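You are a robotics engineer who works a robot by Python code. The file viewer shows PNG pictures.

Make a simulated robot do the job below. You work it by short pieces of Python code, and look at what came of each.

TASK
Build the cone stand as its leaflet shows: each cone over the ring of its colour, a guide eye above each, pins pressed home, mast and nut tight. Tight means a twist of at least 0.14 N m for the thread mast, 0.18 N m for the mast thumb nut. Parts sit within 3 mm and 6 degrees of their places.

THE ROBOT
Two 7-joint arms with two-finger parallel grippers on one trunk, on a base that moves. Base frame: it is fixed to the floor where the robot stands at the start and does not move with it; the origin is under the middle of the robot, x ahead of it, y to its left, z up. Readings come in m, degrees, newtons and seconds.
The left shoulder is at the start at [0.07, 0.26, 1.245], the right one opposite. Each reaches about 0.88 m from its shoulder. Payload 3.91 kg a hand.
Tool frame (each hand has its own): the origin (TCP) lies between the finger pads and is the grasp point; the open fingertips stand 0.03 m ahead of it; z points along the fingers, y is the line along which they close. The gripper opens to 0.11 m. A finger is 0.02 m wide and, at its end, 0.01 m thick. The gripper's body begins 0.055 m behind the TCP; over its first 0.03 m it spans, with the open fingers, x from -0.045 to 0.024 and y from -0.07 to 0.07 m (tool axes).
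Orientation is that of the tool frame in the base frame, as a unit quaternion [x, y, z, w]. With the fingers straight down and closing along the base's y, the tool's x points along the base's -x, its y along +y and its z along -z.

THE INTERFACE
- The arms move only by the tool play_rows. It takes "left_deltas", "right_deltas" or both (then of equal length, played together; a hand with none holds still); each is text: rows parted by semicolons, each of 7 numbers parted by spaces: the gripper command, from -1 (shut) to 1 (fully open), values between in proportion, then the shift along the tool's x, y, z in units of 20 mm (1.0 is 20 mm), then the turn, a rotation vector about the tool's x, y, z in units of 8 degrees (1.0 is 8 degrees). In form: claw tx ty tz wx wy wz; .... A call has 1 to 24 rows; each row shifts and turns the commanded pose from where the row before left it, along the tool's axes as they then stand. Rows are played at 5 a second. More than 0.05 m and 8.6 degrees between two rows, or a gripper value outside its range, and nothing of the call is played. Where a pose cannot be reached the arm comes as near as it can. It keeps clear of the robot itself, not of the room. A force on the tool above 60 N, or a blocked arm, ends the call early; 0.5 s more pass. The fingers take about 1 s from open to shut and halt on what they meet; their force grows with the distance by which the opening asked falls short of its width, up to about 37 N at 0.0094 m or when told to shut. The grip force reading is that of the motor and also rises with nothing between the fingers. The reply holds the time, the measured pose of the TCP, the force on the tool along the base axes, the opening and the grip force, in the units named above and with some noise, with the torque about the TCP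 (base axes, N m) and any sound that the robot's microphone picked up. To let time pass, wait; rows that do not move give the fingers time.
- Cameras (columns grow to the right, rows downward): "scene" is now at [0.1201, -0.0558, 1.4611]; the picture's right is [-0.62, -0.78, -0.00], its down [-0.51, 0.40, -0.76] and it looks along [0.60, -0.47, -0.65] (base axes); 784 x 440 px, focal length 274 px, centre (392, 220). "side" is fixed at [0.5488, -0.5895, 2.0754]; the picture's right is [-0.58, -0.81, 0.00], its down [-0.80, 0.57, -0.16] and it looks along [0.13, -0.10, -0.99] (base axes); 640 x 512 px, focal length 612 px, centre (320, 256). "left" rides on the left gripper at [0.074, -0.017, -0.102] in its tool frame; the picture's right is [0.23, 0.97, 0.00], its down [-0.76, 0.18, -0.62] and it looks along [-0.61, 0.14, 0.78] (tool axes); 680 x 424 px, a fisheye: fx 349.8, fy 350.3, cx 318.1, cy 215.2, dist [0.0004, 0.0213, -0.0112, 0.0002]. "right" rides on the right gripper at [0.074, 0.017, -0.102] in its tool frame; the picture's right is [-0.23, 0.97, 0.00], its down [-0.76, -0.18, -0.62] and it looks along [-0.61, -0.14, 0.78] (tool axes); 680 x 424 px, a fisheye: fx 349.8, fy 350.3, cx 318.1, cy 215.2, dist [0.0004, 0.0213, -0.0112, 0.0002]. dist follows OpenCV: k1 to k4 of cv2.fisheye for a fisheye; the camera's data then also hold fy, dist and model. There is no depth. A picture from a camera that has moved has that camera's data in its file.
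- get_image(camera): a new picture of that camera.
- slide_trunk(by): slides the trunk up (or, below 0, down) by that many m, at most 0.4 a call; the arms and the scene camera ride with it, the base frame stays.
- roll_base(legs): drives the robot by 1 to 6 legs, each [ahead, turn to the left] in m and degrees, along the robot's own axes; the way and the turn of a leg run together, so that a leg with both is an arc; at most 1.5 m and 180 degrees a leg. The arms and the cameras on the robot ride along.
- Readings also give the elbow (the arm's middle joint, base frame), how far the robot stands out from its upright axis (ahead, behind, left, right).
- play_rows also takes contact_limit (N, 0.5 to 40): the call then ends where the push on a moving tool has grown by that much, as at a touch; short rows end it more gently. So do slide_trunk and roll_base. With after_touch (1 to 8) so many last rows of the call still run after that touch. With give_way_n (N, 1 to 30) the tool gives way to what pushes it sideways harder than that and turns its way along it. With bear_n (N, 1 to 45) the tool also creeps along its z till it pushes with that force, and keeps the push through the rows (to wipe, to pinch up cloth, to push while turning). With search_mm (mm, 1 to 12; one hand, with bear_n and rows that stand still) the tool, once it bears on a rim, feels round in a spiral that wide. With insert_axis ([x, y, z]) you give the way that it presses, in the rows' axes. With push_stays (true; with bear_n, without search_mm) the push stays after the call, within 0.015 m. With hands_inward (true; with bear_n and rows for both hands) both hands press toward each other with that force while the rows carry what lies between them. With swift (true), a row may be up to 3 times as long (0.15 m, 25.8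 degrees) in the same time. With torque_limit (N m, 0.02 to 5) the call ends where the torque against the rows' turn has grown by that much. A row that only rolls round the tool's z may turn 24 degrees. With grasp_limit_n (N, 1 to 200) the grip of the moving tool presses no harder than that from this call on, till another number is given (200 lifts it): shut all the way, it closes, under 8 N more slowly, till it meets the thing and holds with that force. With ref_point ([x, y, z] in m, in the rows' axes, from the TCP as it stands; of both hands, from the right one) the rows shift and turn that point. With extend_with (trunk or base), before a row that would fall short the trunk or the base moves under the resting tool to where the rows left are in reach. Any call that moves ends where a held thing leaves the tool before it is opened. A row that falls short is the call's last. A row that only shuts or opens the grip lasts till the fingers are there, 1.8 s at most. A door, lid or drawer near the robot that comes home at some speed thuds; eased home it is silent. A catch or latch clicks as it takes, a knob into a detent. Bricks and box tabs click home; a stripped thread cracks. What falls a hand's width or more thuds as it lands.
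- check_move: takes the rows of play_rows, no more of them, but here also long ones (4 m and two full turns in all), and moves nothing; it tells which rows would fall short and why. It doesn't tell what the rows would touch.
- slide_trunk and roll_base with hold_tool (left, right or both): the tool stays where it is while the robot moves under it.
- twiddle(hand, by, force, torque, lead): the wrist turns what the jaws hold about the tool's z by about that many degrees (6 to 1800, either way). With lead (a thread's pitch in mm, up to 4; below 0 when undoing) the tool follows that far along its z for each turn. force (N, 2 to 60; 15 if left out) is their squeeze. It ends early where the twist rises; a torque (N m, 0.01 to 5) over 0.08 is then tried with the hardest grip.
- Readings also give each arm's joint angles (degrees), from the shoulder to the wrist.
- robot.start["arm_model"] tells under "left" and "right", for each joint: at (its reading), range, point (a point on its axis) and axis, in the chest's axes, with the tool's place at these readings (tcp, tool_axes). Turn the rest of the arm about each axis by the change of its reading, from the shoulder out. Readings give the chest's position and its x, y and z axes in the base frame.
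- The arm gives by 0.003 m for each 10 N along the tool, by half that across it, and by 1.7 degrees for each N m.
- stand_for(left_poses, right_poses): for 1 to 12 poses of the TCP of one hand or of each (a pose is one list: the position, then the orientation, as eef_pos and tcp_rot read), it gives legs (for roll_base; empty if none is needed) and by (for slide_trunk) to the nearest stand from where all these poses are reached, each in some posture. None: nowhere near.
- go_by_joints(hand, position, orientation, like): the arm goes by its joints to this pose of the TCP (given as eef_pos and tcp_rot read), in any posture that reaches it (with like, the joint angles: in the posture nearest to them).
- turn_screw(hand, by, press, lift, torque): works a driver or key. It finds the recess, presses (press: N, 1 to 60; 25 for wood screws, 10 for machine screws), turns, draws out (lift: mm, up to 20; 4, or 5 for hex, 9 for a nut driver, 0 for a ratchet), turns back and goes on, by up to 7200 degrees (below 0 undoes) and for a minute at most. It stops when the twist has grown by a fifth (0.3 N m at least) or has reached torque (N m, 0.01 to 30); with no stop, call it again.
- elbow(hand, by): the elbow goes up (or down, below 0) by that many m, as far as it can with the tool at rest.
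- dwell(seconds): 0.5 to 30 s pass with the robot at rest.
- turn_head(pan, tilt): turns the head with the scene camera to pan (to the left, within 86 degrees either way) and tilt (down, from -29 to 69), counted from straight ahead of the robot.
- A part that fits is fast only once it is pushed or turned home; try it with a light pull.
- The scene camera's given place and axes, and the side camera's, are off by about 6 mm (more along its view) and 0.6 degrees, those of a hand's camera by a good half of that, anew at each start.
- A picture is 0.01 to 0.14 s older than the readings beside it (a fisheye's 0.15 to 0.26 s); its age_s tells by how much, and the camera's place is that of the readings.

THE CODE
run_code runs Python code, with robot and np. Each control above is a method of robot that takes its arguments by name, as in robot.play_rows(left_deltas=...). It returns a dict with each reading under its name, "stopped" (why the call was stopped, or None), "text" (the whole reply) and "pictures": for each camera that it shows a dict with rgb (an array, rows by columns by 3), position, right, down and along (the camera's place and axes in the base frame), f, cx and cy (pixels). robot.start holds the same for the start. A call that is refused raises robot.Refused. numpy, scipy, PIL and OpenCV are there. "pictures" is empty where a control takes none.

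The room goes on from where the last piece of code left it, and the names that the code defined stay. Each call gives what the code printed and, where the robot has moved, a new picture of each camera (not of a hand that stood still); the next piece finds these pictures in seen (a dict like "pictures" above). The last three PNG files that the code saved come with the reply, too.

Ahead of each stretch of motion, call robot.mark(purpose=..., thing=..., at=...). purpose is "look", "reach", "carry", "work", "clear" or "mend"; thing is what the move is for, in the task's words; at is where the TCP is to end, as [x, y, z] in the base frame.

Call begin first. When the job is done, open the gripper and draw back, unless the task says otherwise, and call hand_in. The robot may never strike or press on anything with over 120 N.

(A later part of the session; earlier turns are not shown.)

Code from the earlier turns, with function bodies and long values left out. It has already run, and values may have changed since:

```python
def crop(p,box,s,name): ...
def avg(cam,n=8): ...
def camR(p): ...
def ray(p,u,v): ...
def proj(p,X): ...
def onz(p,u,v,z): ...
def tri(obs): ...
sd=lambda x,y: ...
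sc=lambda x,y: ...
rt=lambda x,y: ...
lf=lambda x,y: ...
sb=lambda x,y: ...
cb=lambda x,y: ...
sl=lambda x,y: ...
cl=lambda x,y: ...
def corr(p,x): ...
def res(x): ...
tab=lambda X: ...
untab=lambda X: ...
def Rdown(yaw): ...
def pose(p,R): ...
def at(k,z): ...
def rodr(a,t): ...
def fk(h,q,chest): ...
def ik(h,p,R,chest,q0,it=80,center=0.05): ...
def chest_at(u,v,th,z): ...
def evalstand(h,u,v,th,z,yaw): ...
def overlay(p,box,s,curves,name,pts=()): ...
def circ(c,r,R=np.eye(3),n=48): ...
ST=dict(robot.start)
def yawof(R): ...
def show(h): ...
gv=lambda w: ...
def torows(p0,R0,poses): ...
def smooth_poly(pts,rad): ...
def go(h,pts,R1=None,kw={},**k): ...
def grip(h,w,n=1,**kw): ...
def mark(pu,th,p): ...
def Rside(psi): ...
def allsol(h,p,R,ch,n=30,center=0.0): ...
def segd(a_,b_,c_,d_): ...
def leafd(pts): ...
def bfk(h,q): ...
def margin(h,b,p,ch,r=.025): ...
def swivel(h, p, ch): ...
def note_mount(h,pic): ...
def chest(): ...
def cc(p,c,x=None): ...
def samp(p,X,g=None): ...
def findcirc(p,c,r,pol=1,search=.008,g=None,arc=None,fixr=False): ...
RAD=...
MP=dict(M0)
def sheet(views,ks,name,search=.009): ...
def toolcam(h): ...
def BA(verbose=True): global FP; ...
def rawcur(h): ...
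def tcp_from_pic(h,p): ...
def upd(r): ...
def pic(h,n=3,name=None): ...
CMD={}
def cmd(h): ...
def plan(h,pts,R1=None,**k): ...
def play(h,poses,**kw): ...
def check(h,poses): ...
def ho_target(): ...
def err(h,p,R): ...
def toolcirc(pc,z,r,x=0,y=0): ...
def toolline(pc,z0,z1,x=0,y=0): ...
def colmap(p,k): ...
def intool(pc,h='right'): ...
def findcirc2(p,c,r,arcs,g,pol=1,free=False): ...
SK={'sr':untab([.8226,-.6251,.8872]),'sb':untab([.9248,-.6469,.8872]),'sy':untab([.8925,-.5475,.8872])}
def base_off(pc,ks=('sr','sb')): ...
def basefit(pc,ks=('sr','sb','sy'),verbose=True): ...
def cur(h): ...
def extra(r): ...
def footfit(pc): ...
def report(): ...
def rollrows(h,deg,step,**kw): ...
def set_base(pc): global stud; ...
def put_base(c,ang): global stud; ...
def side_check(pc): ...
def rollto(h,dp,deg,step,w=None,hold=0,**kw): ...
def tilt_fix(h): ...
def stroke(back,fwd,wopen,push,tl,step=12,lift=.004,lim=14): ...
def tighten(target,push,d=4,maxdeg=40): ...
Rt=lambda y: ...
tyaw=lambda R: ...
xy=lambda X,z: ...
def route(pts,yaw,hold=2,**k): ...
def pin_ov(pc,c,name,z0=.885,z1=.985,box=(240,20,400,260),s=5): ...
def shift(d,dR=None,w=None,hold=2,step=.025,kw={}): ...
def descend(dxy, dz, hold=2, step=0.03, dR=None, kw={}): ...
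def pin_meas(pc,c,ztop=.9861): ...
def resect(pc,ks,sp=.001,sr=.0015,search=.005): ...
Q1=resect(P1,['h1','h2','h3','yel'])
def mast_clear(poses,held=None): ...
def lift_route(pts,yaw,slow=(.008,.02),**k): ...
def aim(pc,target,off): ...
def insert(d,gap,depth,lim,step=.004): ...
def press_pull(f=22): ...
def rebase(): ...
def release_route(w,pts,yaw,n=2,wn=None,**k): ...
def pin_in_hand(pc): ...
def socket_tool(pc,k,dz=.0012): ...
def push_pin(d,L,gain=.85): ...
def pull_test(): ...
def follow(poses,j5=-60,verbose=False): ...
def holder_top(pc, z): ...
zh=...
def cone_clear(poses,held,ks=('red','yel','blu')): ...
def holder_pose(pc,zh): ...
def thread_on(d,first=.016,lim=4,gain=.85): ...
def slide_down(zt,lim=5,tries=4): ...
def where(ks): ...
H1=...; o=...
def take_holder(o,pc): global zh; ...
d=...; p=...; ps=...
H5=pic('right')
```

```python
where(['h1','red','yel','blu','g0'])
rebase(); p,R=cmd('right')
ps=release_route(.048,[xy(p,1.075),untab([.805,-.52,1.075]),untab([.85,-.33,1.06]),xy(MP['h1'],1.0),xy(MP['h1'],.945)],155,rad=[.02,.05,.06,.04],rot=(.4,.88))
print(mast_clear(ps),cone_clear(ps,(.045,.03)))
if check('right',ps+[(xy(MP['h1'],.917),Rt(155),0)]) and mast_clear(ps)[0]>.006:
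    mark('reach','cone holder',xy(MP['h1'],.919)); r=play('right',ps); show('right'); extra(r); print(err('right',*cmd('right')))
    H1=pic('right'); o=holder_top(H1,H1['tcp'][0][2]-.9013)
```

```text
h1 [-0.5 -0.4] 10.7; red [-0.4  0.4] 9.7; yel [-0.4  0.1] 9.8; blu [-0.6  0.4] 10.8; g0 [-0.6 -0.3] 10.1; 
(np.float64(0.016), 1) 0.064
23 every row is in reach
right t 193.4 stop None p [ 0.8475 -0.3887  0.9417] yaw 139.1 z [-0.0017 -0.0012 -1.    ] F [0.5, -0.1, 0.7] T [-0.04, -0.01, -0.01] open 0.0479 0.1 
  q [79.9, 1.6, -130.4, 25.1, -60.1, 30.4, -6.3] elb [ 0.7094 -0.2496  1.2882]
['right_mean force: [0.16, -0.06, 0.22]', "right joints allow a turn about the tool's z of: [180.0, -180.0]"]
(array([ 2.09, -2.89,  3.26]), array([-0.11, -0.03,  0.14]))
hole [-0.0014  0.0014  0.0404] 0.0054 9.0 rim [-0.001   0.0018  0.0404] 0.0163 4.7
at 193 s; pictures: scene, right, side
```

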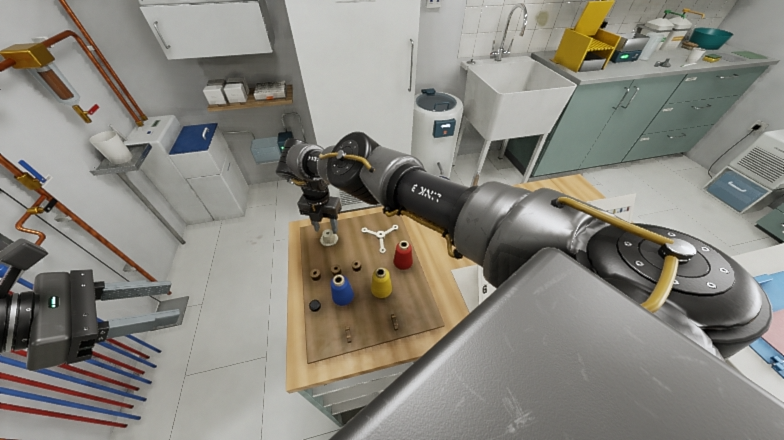

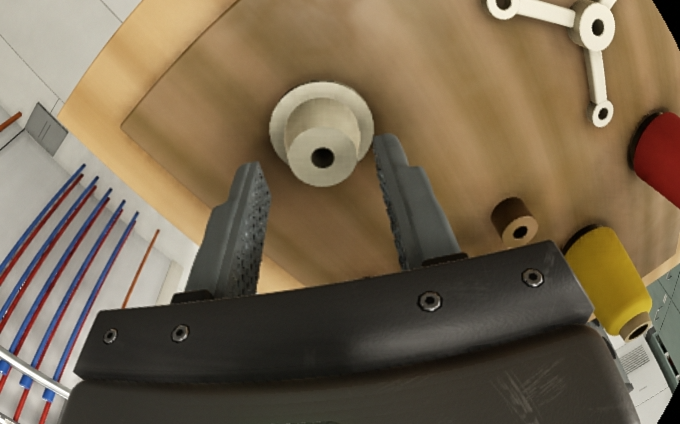

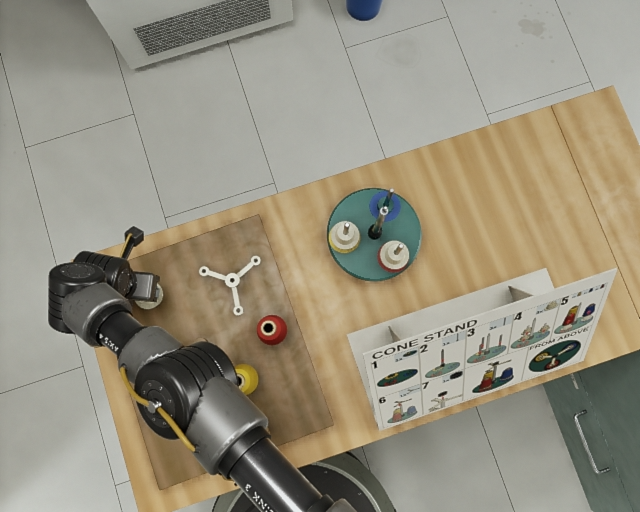

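```python
if take_holder(o,H1):
    p,R=cmd('right')
    ps=lift_route([xy(p,1.02),untab([.92,-.36,1.07]),untab([.975,-.57,1.075]),untab([.955,-.645,1.075]),xy(SK['sb'],1.072),xy(SK['sb'],1.055)],100,slow=(.01,),rad=[.06,.08,.04,.02,.012],hold=3,rot=(.15,.7))
    print(mast_clear(ps,(.029,.055)),cone_clear(ps,(.029,.055)))
    if check('right',ps) and min(mast_clear(ps,(.029,.055)))>.006:
        mark('carry','cone holder',xy(SK['sb'],.942)); r=play('right',ps); show('right'); extra(r)
        H3=pic('right'); X=holder_top(H3,zh); d=aim(H3,xy(socket_tool(H3,'sb'),.994),X+[0,0,.0355])
```

```text
hole [-0.0001  0.0008  0.0189] 0.0055 8.8 rim [-0.      0.0007  0.0189] 0.01598 5.4
right t 195.5 stop None p [ 0.8445 -0.3889  0.9213] yaw 139.1 z [ 0.0053 -0.0057 -1.    ] F [-0.2, -0.4, -0.5] T [0.0, -0.02, -0.03] open 0.0348 16.5 
  q [77.0, -0.3, -134.5, 20.8, -56.9, 33.4, -5.0] elb [ 0.7006 -0.2455  1.2636]
['right_mean force: [0.17, -0.28, 0.24]', "right joints allow a turn about the tool's z of: [180.0, -180.0]"]
(np.float64(0.0235), np.float64(0.024)) 0.1064
21 every row is in reach
right t 199.9 stop None p [ 0.7126 -0.8743  1.0547] yaw 84.2 z [ 0.0025  0.0021 -1.    ] F [-0.5, -0.1, -0.2] T [0.04, -0.03, 0.02] open 0.0347 16.7 
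  q [97.2, 60.5, -123.8, 48.2, -71.0, 20.8, 3.2] elb [ 0.6877 -0.6177  1.3768]
['right_mean force: [0.28, -0.02, -0.28]', "right joints allow a turn about the tool's z of: [180.0, -180.0]"]
hole [-0.001  -0.0001  0.02  ] 0.0055 8.2 rim [-0.0024 -0.      0.02  ] 0.01618 1.9
sb 43 [ 0.9229 -0.6488  0.8732] 0.0311 0.27
aim [-0.  -2.  -5.2]
at 200 s; pictures: scene, right, side
```

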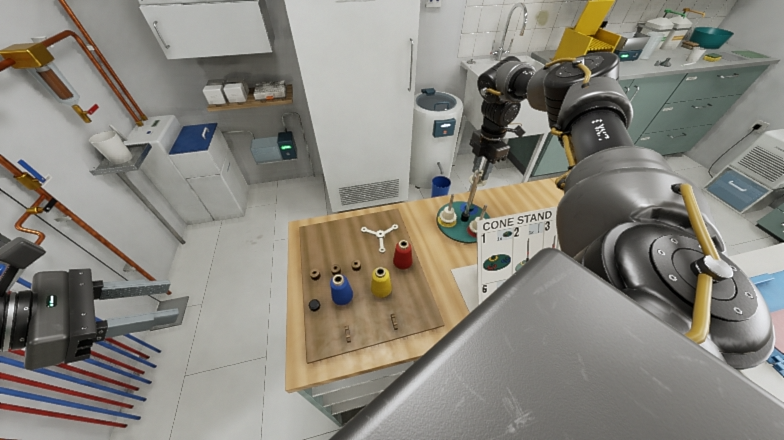

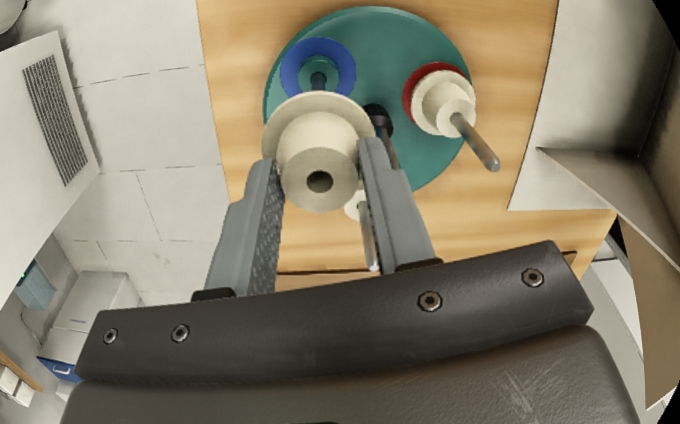

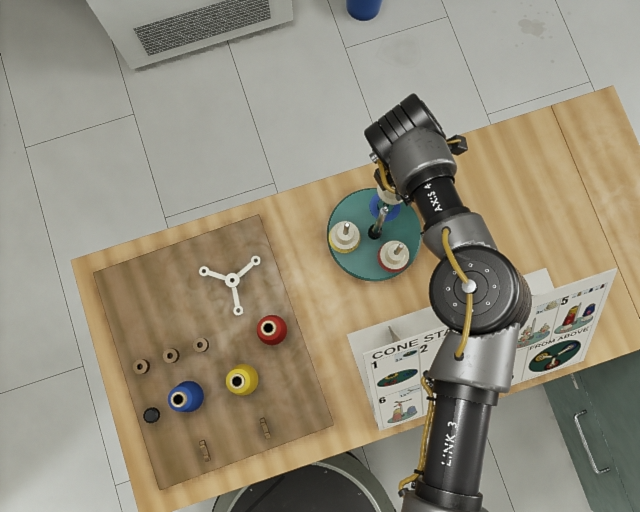

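```python
zh=.019; X=holder_top(H3,zh); d=aim(H3,xy(socket_tool(H3,'sb'),.994),X+[0,0,.0355])
r=thread_on(d,.040,lim=6,gain=.7)
if cur('right')[0][2]<1.04:
    r=slide_down(zh+.923,lim=8)
H5=pic('right'); crop(H5,(220,40,430,300),4,'a.png')
overlay(Q1,(405,50,530,175),9,[(circ(xy(MP['yel'],z),r_),c) for z,r_,c in [(.9625,.0145,'red'),(.9625,.0095,'red'),(.953,.015,'red'),(.945,.0225,'lime'),(.882,.030,'lime'),(.8655,.023,'cyan')]],'b.png')
print(ST['chest position'])
```

```text
hole [-0.0004  0.      0.019 ] 0.0055 8.4 rim [-0.0017  0.0001  0.019 ] 0.01603 1.9
sb 43 [ 0.9229 -0.6488  0.8732] 0.0311 0.27
aim [ 0.  -1.3 -6.2]
right t 203.1 stop None p [ 0.7142 -0.8736  1.0083] yaw 84.3 z [ 0.0001  0.0001 -1.    ] F [-0.2, -0.4, 0.4] T [-0.02, 0.06, -0.02] open 0.0347 16.0 
  q [89.3, 58.5, -122.5, 44.6, -65.2, 22.6, 4.4] elb [ 0.6966 -0.6059  1.3488]
["right joints allow a turn about the tool's z of: [190.0, -190.0]"]
right t 206.8 stop stopped in row 15 (right hand): the force on the tool changed by as much as was asked; the commanded pose now lies on the row's line, as far along as the tool got p [ 0.7135 -0.8741  0.9436] yaw 84.2 z [ 0.002   0.0022 -1.    ] F [-0.2, -0.2, 0.7] T [0.02, 0.04, -0.02] open 0.0347 16.6 
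  q [77.7, 53.6, -121.6, 35.1, -56.8, 27.9, 5.2] elb [ 0.7028 -0.581   1.3001]
["right joints allow a turn about the tool's z of: [190.0, -190.0]", "stopped in row 15 (right hand): the force on the tool changed by as much as was asked; the commanded pose now lies on the row's line, as far along as the tool got"]
[0.1465, -0.2442, 1.3681]
at 207 s; pictures: scene, right, side, a.png, b.png
```

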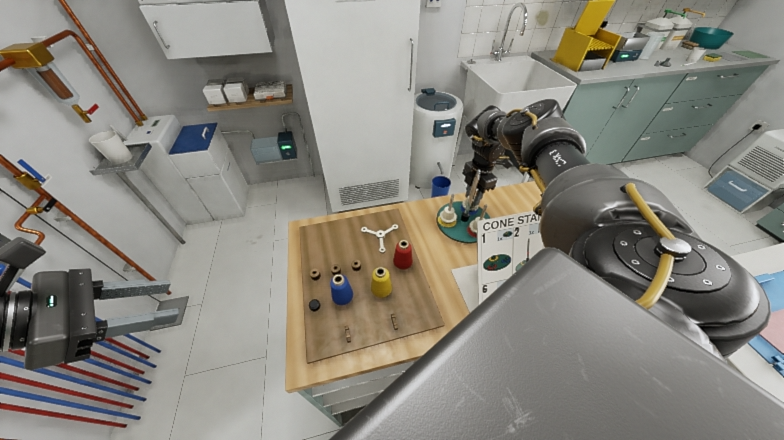

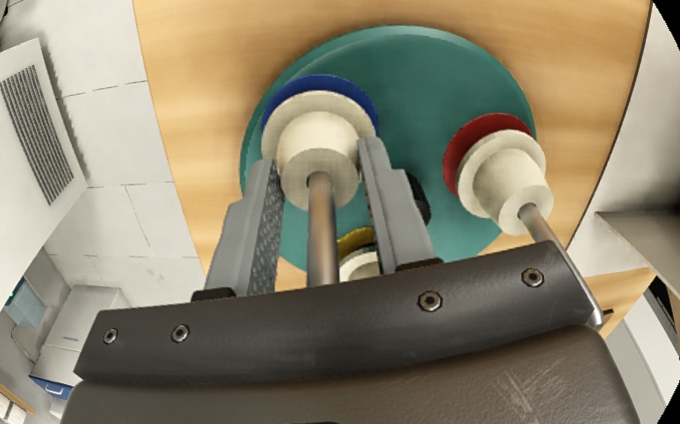

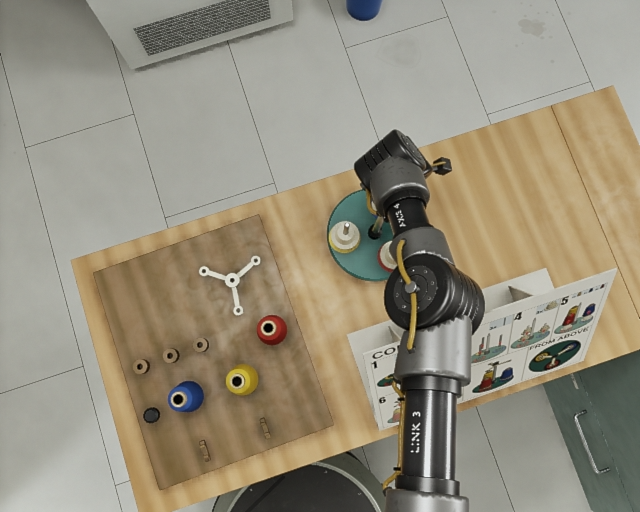

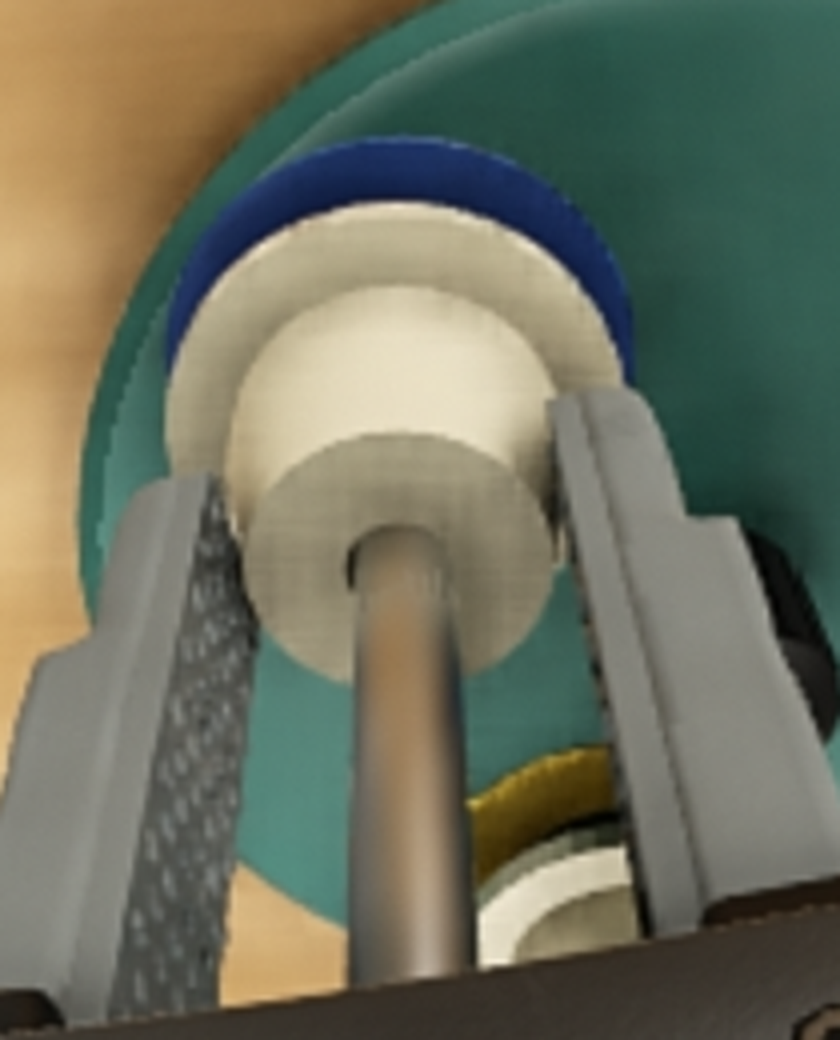

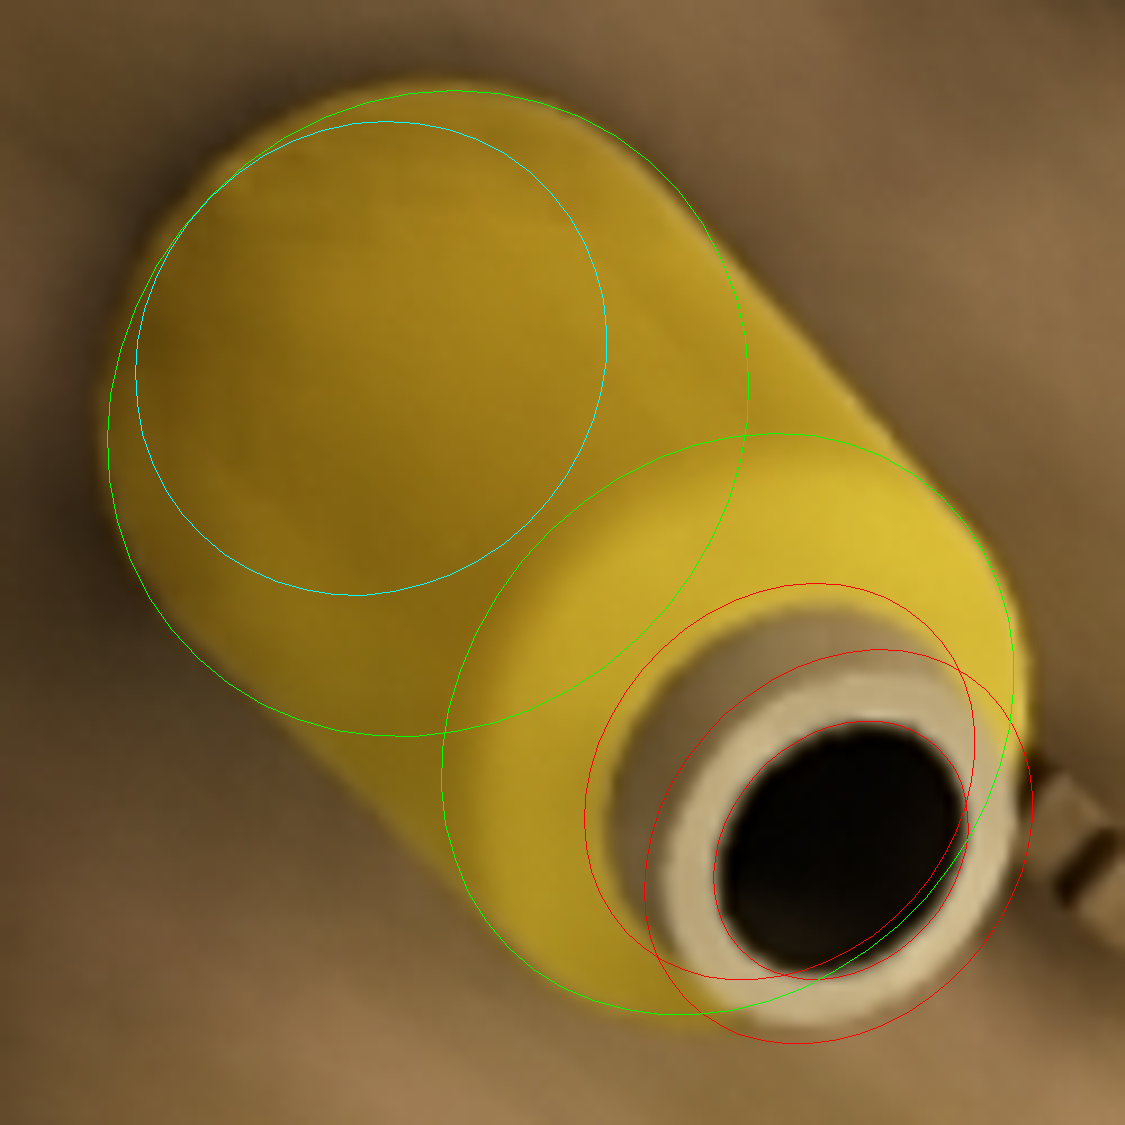

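```python
where(['red','yel','blu','g0'])
rebase(); p,R=cmd('right')
ps=release_route(.048,[xy(p,1.14),untab([.90,-.5,1.14]),xy(MP['blu'],1.07),xy(MP['blu'],1.006)],150,wn=.068,rad=[.025,.08,.045],rot=(.35,.88))
print(mast_clear(ps),cone_clear(ps,(.05,.03)))
def cone_top(pc,z):
    q=intool(pc); g=q['rgb'].astype(float).min(2)
    X,r_,s_=findcirc(q,[0,0,z],.0092,search=.007,g=g,fixr=True); X,r_,e=findcirc2(q,X,.0092,[(0,180),(180,360)],g,free=True)
    print('cone hole',X,round(r_,5),round(s_,1),round(e,2)); return X
if check('right',ps+[(xy(MP['blu'],.955),Rt(150),0)]) and mast_clear(ps)[0]>.006:
    mark('reach','blue cone',xy(MP['blu'],.955)); r=play('right',ps); show('right'); extra(r); print(err('right',*cmd('right')))
    K1=pic('right'); o=cone_top(K1,K1['tcp'][0][2]-.9628)
```

```text
red [-0.3  0.3] 9.5; yel [-0.4  0.3] 10.3; blu [-0.9  0.5] 10.8; g0 [-0.5  0.2] 10.7; 
(np.float64(0.0116), 1) 0.013
26 every row is in reach
right t 212.7 stop None p [ 0.6339 -0.3461  1.0007] yaw 134.1 z [ 0.001  -0.0081 -1.    ] F [0.4, 0.1, 0.6] T [0.0, -0.03, 0.02] open 0.0675 0.1 
  q [93.6, 20.3, -118.2, 106.8, -63.6, -4.4, 47.9] elb [ 0.7475 -0.3624  1.3734]
['right_mean force: [0.21, 0.16, -0.11]', "right joints allow a turn about the tool's z of: [130.0, -220.0]"]
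(array([-1.01,  1.11,  5.3 ]), array([-0.28,  0.38,  0.2 ]))
cone hole [-0.0007 -0.001   0.0379] 0.0093 8.7 0.18
at 213 s; pictures: scene, right, side
```

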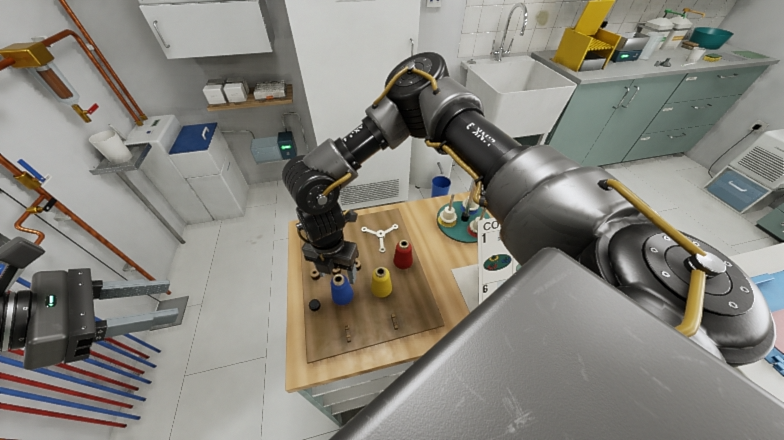

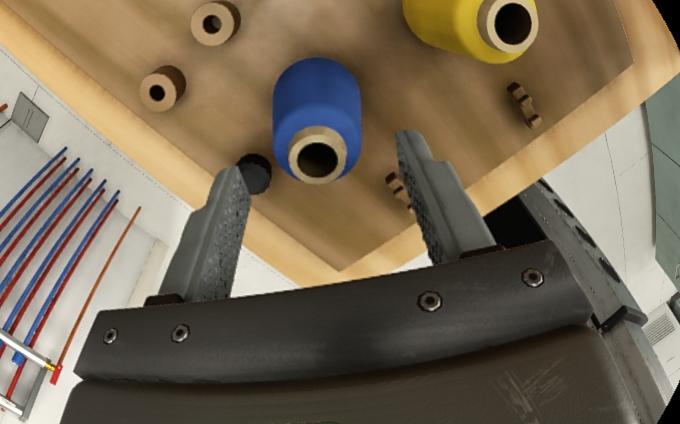

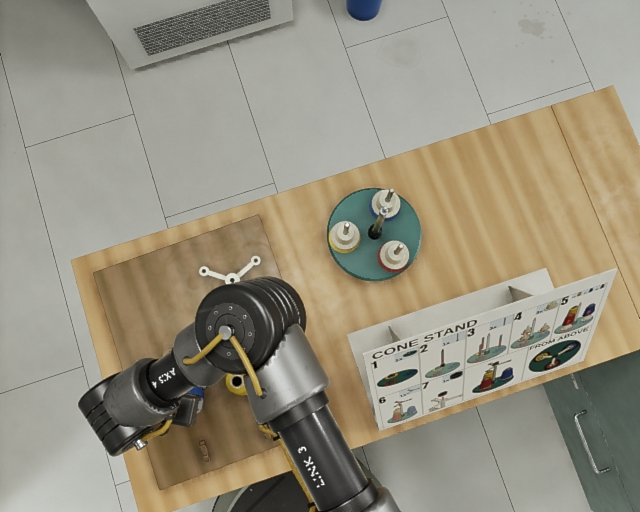

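```python
def take_cone(o,pc):
    global zc
    CMD['right']=cur('right'); R=pc['tcp'][1]; descend((R@o)*.8,o[2]+.008,hold=1,dR=tilt_fix('right')*.7,step=.025)
    o2=cone_top(pic('right'),cur('right')[0][2]-.9628)
    if np.abs(o2[:2]).max()>.004: return False
    r=grip('right',0.0,grasp_limit_n=18); show('right'); extra(r); zc=cur('right')[0][2]-.9628
    return .042<ST['right_opening']<.056
if take_cone(o,K1):
    p,R=cmd('right')
    ps=lift_route([xy(p,1.085),untab([.87,-.33,1.11]),untab([.975,-.57,1.115]),untab([.955,-.645,1.115]),xy(SK['sb'],1.112),xy(SK['sb'],1.095)],100,slow=(.01,),rad=[.05,.08,.04,.02,.012],hold=2,rot=(.2,.7))
    print(mast_clear(ps,(.03,.09)),cone_clear(ps,(.03,.09),('red','yel')))
    if check('right',ps) and min(mast_clear(ps,(.03,.09)))>.006 and cone_clear(ps,(.03,.09),('red','yel'))>.015:
        mark('carry','blue cone',xy(SK['sb'],.984)); r=play('right',ps); show('right'); extra(r)
        K2=pic('right'); X=cone_top(K2,zc); set_base(K2); d=aim(K2,xy(SK['sb'],.994),X+[0,0,.097])
```

```text
cone hole [-0.0017  0.0026 -0.0068] 0.00939 6.7 0.19
right t 215.4 stop None p [ 0.6374 -0.3448  0.9562] yaw 134.5 z [-0.0001  0.006  -1.    ] F [0.3, 1.1, 0.6] T [0.02, -0.04, 0.01] open 0.0458 17.6 
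  q [88.2, 19.8, -119.4, 101.7, -60.4, -7.6, 43.2] elb [ 0.7482 -0.362   1.3382]
['right_mean force: [-0.07, 0.07, 0.54]', "right joints allow a turn about the tool's z of: [130.0, -220.0]"]
(np.float64(0.0236), np.float64(0.023)) 0.0432
22 every row is in reach
right t 220.1 stop None p [ 0.717  -0.8729  1.0949] yaw 84.4 z [-0.0025  0.0028 -1.    ] F [-0.3, 0.1, -0.3] T [-0.02, 0.02, -0.03] open 0.0456 17.7 
  q [105.5, 59.1, -132.4, 49.1, -72.7, 24.8, 3.8] elb [ 0.692  -0.6124  1.4037]
['right_mean force: [-0.05, -0.18, -0.88]', "right joints allow a turn about the tool's z of: [170.0, -180.0]"]
cone hole [-0.0013 -0.0003 -0.0066] 0.0094 6.2 0.2
base ['sr', 'sb'] [ 0.8787 -0.6075  0.8843] sy angle 78.0 scale 0.9982 tool [-0.0457  0.0399  0.2108]
aim [ -3.3  -3.3 -10.5]
at 220 s; pictures: scene, right, side
```

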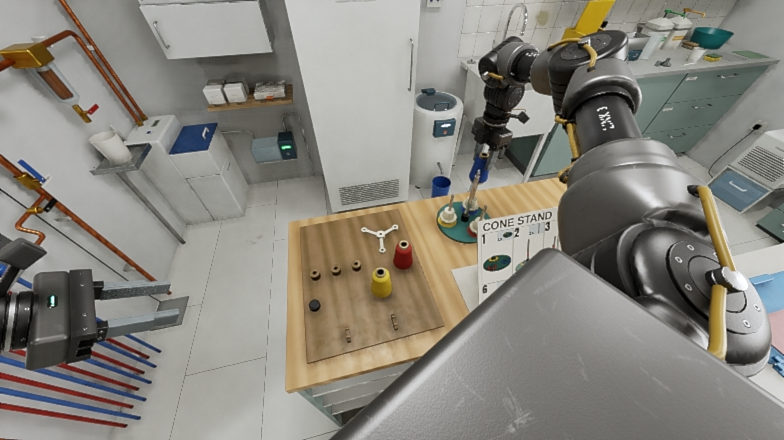

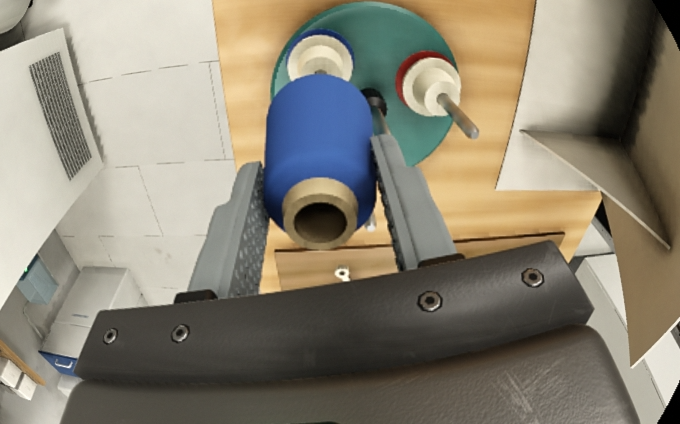

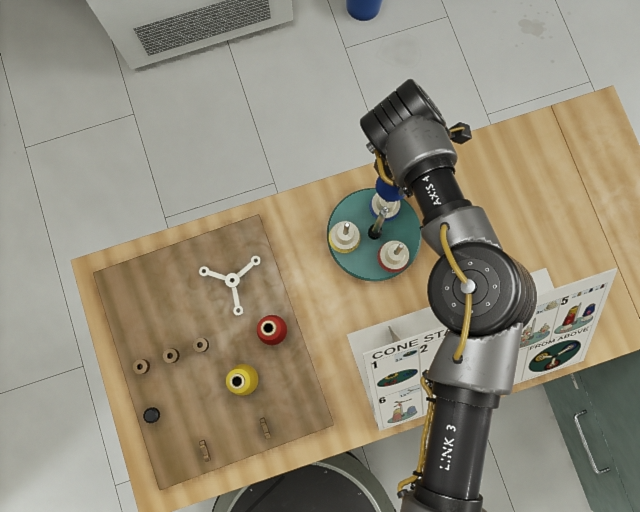

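```python
put_base((.8791,-.6070),78.0)
def seat_cone(k,d,X):
    descend(d*.8,cur('right')[0][2]-(zc+.097+.932),hold=1,dR=tilt_fix('right')*.4,step=.025,kw={}); show('right')
    p,R=cur('right'); d2=xy(SK[k],.894)-(p+R@(X+[0,0,.097])); print('left over',tab(d2)*1000)
    p,R=cmd('right'); p=p+np.r_[d2[:2]*.6,0]
    r=play('right',[(p-[0,0,s],R,0) for s in np.arange(.004,-d2[2]+.012,.005)],contact_limit=6); show('right'); extra(r)
    print('bottom z',cur('right')[0][2]-zc-.097)
    pc=pic('right'); cone_top(pc,zc); crop(pc,(220,40,430,300),4,'a.png'); return pc
d=aim(K2,xy(SK['sb'],.994),X+[0,0,.097])
K3=seat_cone('sb',d,X)
```

```text
aim [ -2.8  -2.8 -10.5]
right t 221.5 stop None p [ 0.7168 -0.8757  1.0217] yaw 84.4 z [-0.0048  0.0016 -1.    ] F [-0.3, 0.4, -0.3] T [0.03, -0.01, -0.02] open 0.0456 17.6 
  q [92.7, 58.3, -125.5, 44.7, -66.5, 24.1, 3.9] elb [ 0.6948 -0.6074  1.3525]
left over [ -3.2145   0.1919 -37.2681]
right t 223.9 stop stopped in row 10 (right hand): the force on the tool changed by as much as was asked; the commanded pose now lies on the row's line, as far along as the tool got p [ 0.7147 -0.8724  0.9833] yaw 84.3 z [-0.003   0.0014 -1.    ] F [1.1, -1.0, 0.5] T [-0.04, -0.03, 0.02] open 0.0456 18.7 
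  q [86.4, 57.3, -123.6, 43.0, -61.8, 24.5, 5.5] elb [ 0.6976 -0.5994  1.3333]
["right joints allow a turn about the tool's z of: [200.0, -190.0]", "stopped in row 10 (right hand): the force on the tool changed by as much as was asked; the commanded pose now lies on the row's line, as far along as the tool got"]
bottom z 0.8929284236306381
cone hole [-0.0013 -0.0003 -0.0066] 0.0094 6.5 0.21
at 224 s; pictures: scene, right, side, a.png
```

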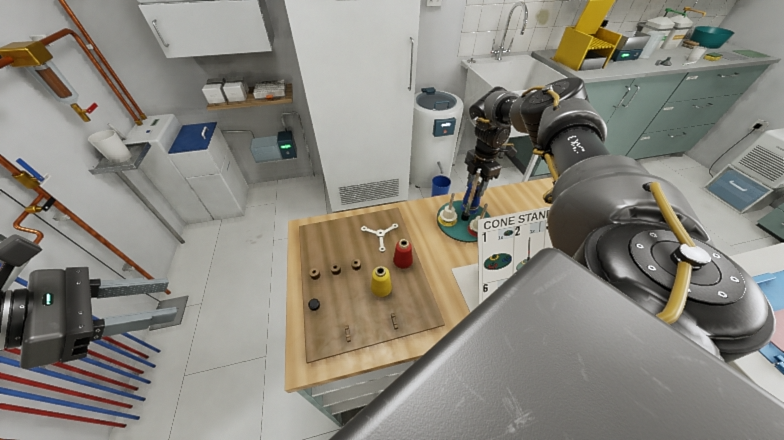

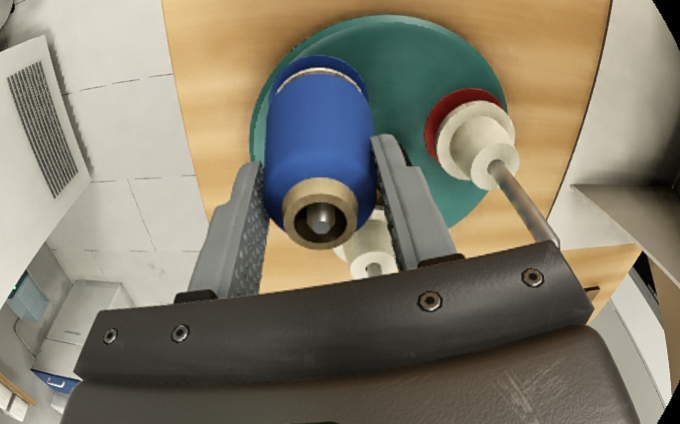

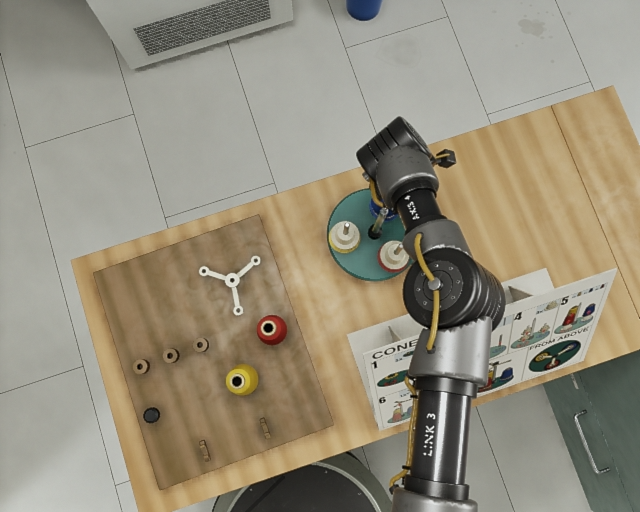

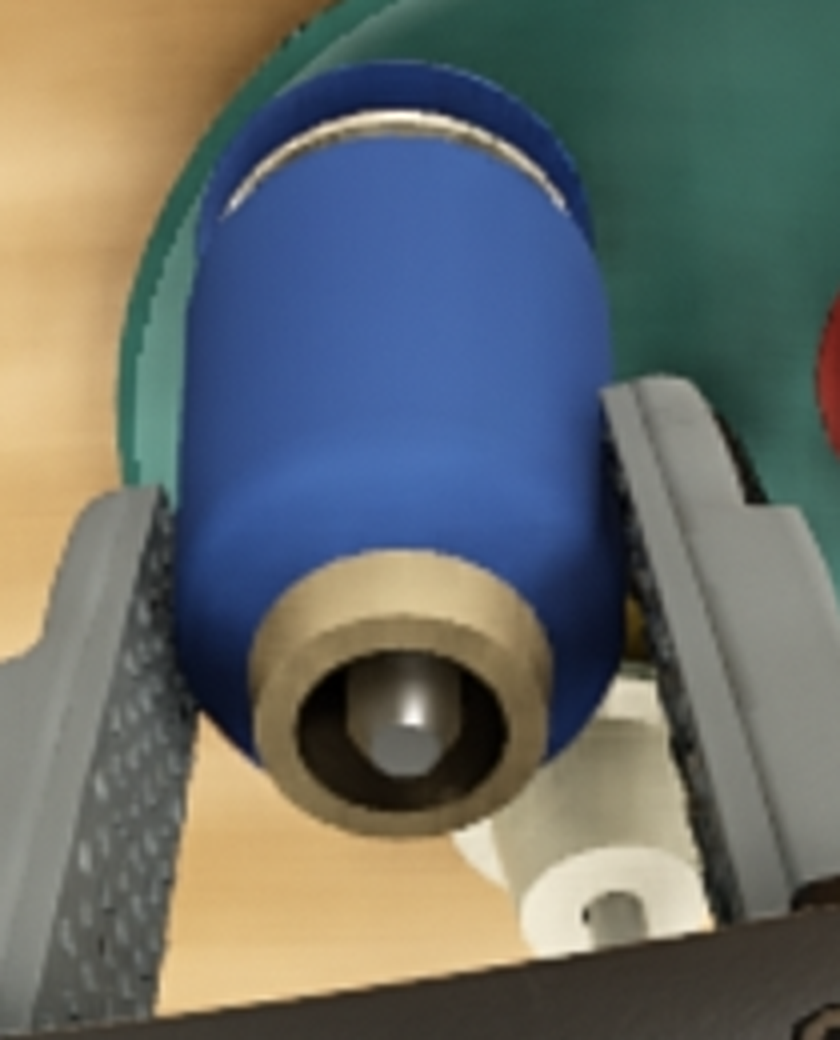

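```python
where(['red','yel','g0'])
rebase(); p,R=cmd('right')
ps=release_route(.066,[xy(p,1.14),untab([.89,-.53,1.14]),xy(MP['red'],1.08),xy(MP['red'],1.008)],160,rad=[.025,.06,.045],rot=(.33,.9))
print(mast_clear(ps),cone_clear(ps,(.05,.03),('red','yel')))
if check('right',ps+[(xy(MP['red'],.955),Rt(160),0)]) and mast_clear(ps)[0]>.006:
    mark('reach','red cone',xy(MP['red'],.955)); r=play('right',ps); show('right'); extra(r); print(err('right',*cmd('right')))
    K1=pic('right'); o=cone_top(K1,K1['tcp'][0][2]-.9628)
```

```text
red [-0.5  0.4] 9.4; yel [-0.2  0.3] 10.0; g0 [-0.2  0.2] 10.6; 
(np.float64(0.0131), 1) 0.015
20 every row is in reach
right t 228.3 stop None p [ 0.6395 -0.5482  1.0092] yaw 144.5 z [ 0.0027  0.0005 -1.    ] F [1.2, 0.7, 0.6] T [0.02, -0.03, -0.02] open 0.0659 0.0 
  q [97.8, 50.5, -122.5, 112.1, -63.4, -5.2, 11.8] elb [ 0.7186 -0.559   1.3816]
['right_mean force: [-0.24, 0.37, -0.2]', "right joints allow a turn about the tool's z of: [160.0, -180.0]"]
(array([-3.74,  3.7 , -1.23]), array([ 0.11,  0.11, -0.21]))
cone hole [ 0.0021 -0.0037  0.0464] 0.00938 8.9 0.12
at 228 s; pictures: scene, right, side
```

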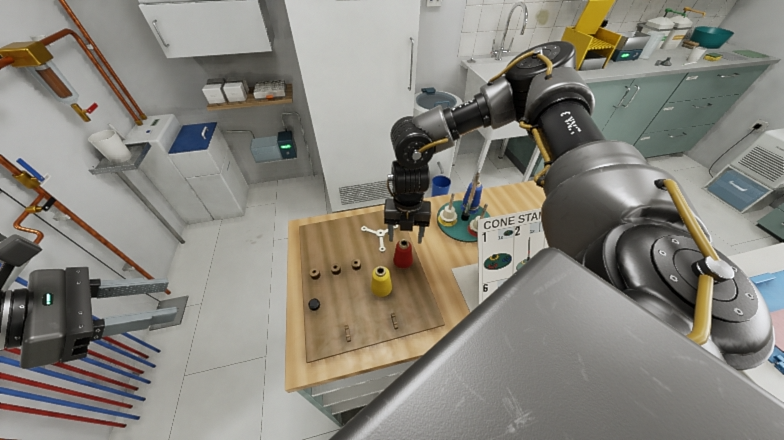

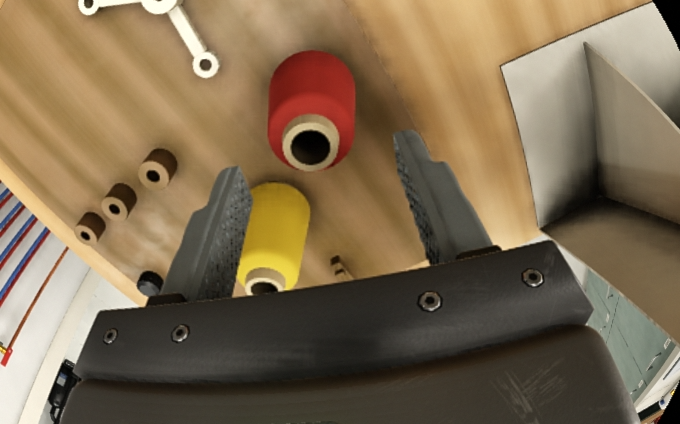

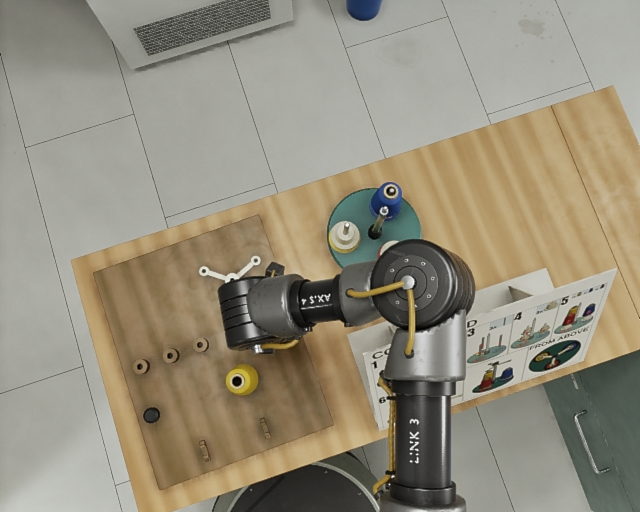

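```python
if take_cone(o,K1):
    p,R=cmd('right')
    ps=lift_route([xy(p,1.04),untab([.795,-.5,1.10]),xy(SK['sr'],1.106),xy(SK['sr'],1.094)],163,slow=(.01,),rad=[.05,.06,.01],hold=2,rot=(.2,.7))
    print(mast_clear(ps,(.03,.09)),cone_clear(ps,(.03,.09),('yel',)))
    if check('right',ps) and min(mast_clear(ps,(.03,.09)))>.006:
        mark('carry','red cone',xy(SK['sr'],.984)); r=play('right',ps); show('right'); extra(r)
        K2=pic('right'); X=cone_top(K2,zc); d=aim(K2,xy(SK['sr'],.994),X+[0,0,.097]); print(basefit(K2))
```

```text
cone hole [-0.0004 -0.0003 -0.0096] 0.00932 6.7 0.21
right t 231.0 stop None p [ 0.6457 -0.5472  0.9536] yaw 144.5 z [ 0.0022  0.0002 -1.    ] F [-0.5, -0.1, 1.1] T [0.0, 0.02, -0.01] open 0.0475 17.5 
  q [89.3, 47.9, -123.3, 105.0, -57.0, -8.9, 7.4] elb [ 0.7287 -0.5416  1.3511]
['right_mean force: [0.03, -0.03, 0.14]', "right joints allow a turn about the tool's z of: [170.0, -180.0]"]
(np.float64(0.0301), np.float64(0.0227)) 0.0494
14 every row is in reach
right t 233.9 stop None p [ 0.6231 -0.8257  1.095 ] yaw 147.1 z [ 0.003   0.0023 -1.    ] F [-0.5, 0.4, 0.1] T [0.03, 0.02, 0.01] open 0.0475 17.4 
  q [116.2, 79.0, -125.3, 87.8, -80.5, 5.2, -42.0] elb [ 0.606  -0.7084  1.3987]
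['right_mean force: [0.09, -0.23, -1.02]', "right joints allow a turn about the tool's z of: [210.0, -130.0]"]
cone hole [-0.0008 -0.0003 -0.0092] 0.00943 5.8 0.26
aim [ -1.1  -0.4 -13.2]
sr 27 [ 0.8246 -0.6264  0.8732] 0.0311 0.22
sy 20 [ 0.8941 -0.5491  0.8732] 0.0311 0.2
{'sr': array([ 0.624 , -0.8264,  0.8732]), 'sy': array([ 0.7118, -0.7709,  0.8732])}
at 234 s; pictures: scene, right, side
```

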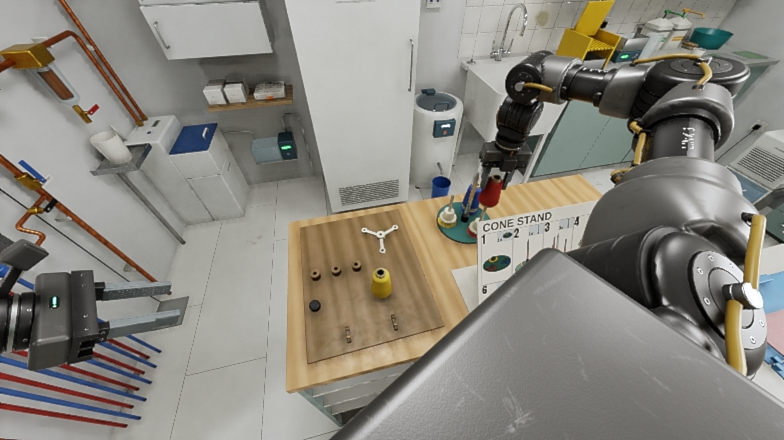

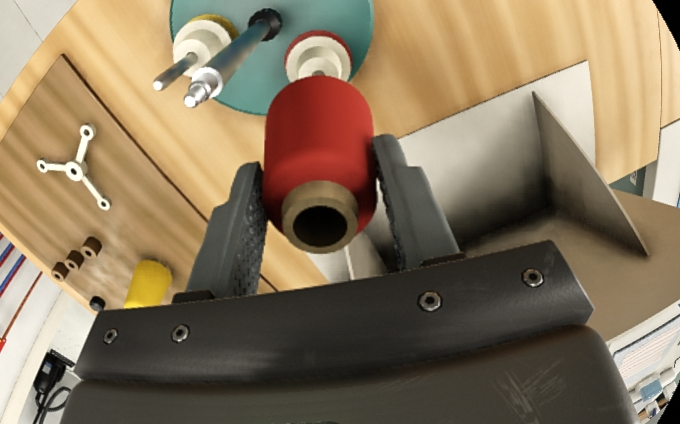

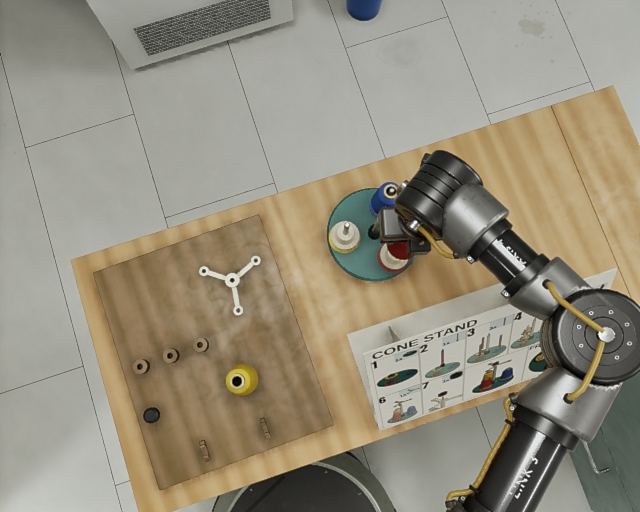

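```python
K3=seat_cone('sr',d*0,X)
```

```text
right t 235.4 stop None p [ 0.6249 -0.8231  1.0188] yaw 147.0 z [ 0.0039  0.0041 -1.    ] F [0.1, -0.4, -0.2] T [-0.03, 0.0, -0.01] open 0.0475 17.9 
  q [103.1, 76.5, -127.2, 85.1, -65.7, 5.1, -41.0] elb [ 0.6177 -0.6964  1.3766]
left over [ -2.1239  -3.5597 -36.9627]
right t 237.9 stop stopped in row 9 (right hand): the force on the tool changed by as much as was asked; the commanded pose now lies on the row's line, as far along as the tool got p [ 0.6224 -0.826   0.9809] yaw 147.1 z [ 0.0029  0.0036 -1.    ] F [-0.7, 1.0, 0.7] T [0.0, -0.02, -0.01] open 0.0475 18.1 
  q [92.5, 75.7, -121.8, 82.3, -60.7, 4.6, -42.1] elb [ 0.628  -0.6929  1.3612]
["right joints allow a turn about the tool's z of: [220.0, -130.0]", "stopped in row 9 (right hand): the force on the tool changed by as much as was asked; the commanded pose now lies on the row's line, as far along as the tool got"]
bottom z 0.8930641425812104
cone hole [-0.0008 -0.0003 -0.0092] 0.00946 4.7 0.25
at 238 s; pictures: scene, right, side, a.png
```

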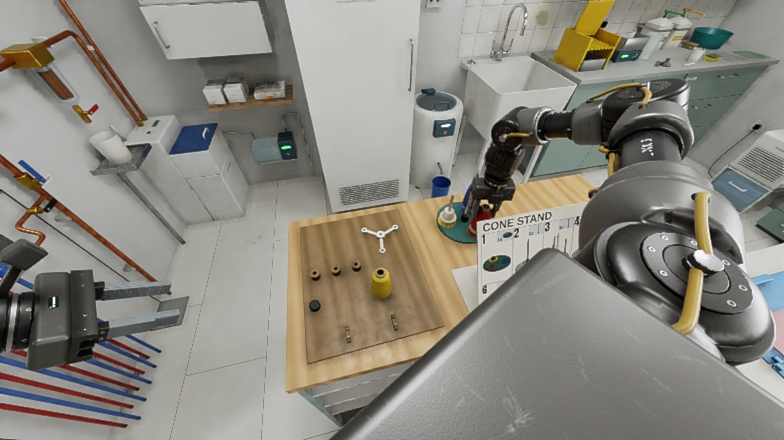

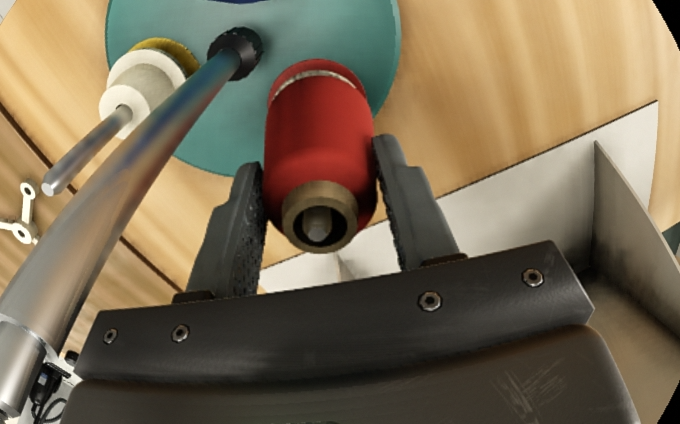

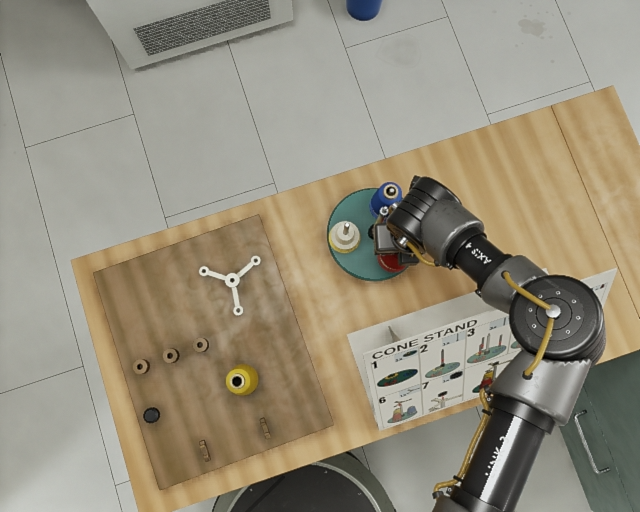

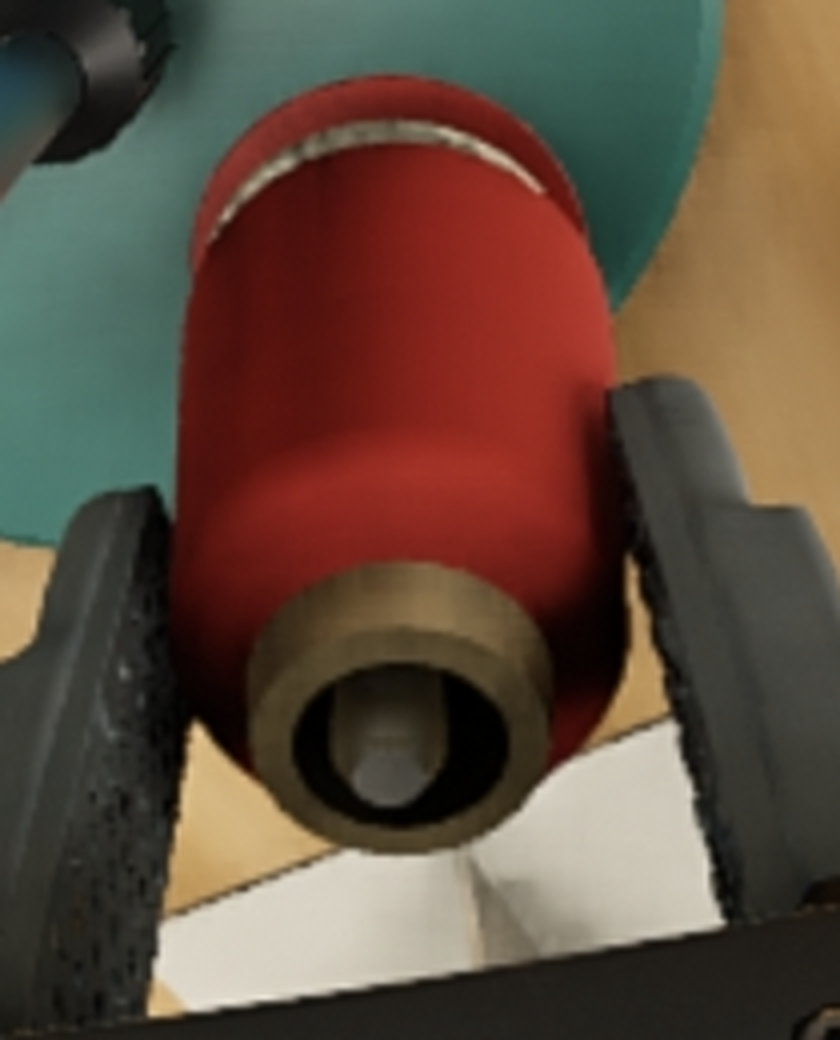

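```python
where(['yel','g0'])
rebase(); p,R=cmd('right')
ps=release_route(.066,[xy(p,1.07),untab([.80,-.52,1.07]),untab([.785,-.42,1.07]),xy(MP['yel'],1.055),xy(MP['yel'],1.008)],195,rad=[.025,.05,.05,.035],rot=(.45,.92))
print(mast_clear(ps),cone_clear(ps,(.05,.03),('yel',)))
if check('right',ps+[(xy(MP['yel'],.955),Rt(195),0)]) and mast_clear(ps)[0]>.006:
    mark('reach','yellow cone',xy(MP['yel'],.955)); r=play('right',ps); show('right'); extra(r); print(err('right',*cmd('right')))
    K1=pic('right'); o=cone_top(K1,K1['tcp'][0][2]-.9628)
```

```text
yel [-0.5  0.2] 9.8; g0 [-0.5 -0.3] 10.2; 
(np.float64(0.0146), 1) 0.015
19 every row is in reach
right t 242.2 stop None p [ 0.5988 -0.4472  1.0078] yaw 179.5 z [-0.0021 -0.0054 -1.    ] F [0.1, 0.3, 0.2] T [0.02, 0.03, 0.0] open 0.066 0.1 
  q [92.3, 37.7, -116.5, 120.3, -67.4, -10.6, -2.1] elb [ 0.746  -0.479   1.3703]
['right_mean force: [0.2, -0.46, -0.13]', "right joints allow a turn about the tool's z of: [170.0, -170.0]"]
(array([-1.52, -0.8 ,  0.24]), array([-0.31, -0.12, -0.21]))
cone hole [ 0.0017 -0.0012  0.045 ] 0.00936 8.2 0.23
at 242 s; pictures: scene, right, side
```

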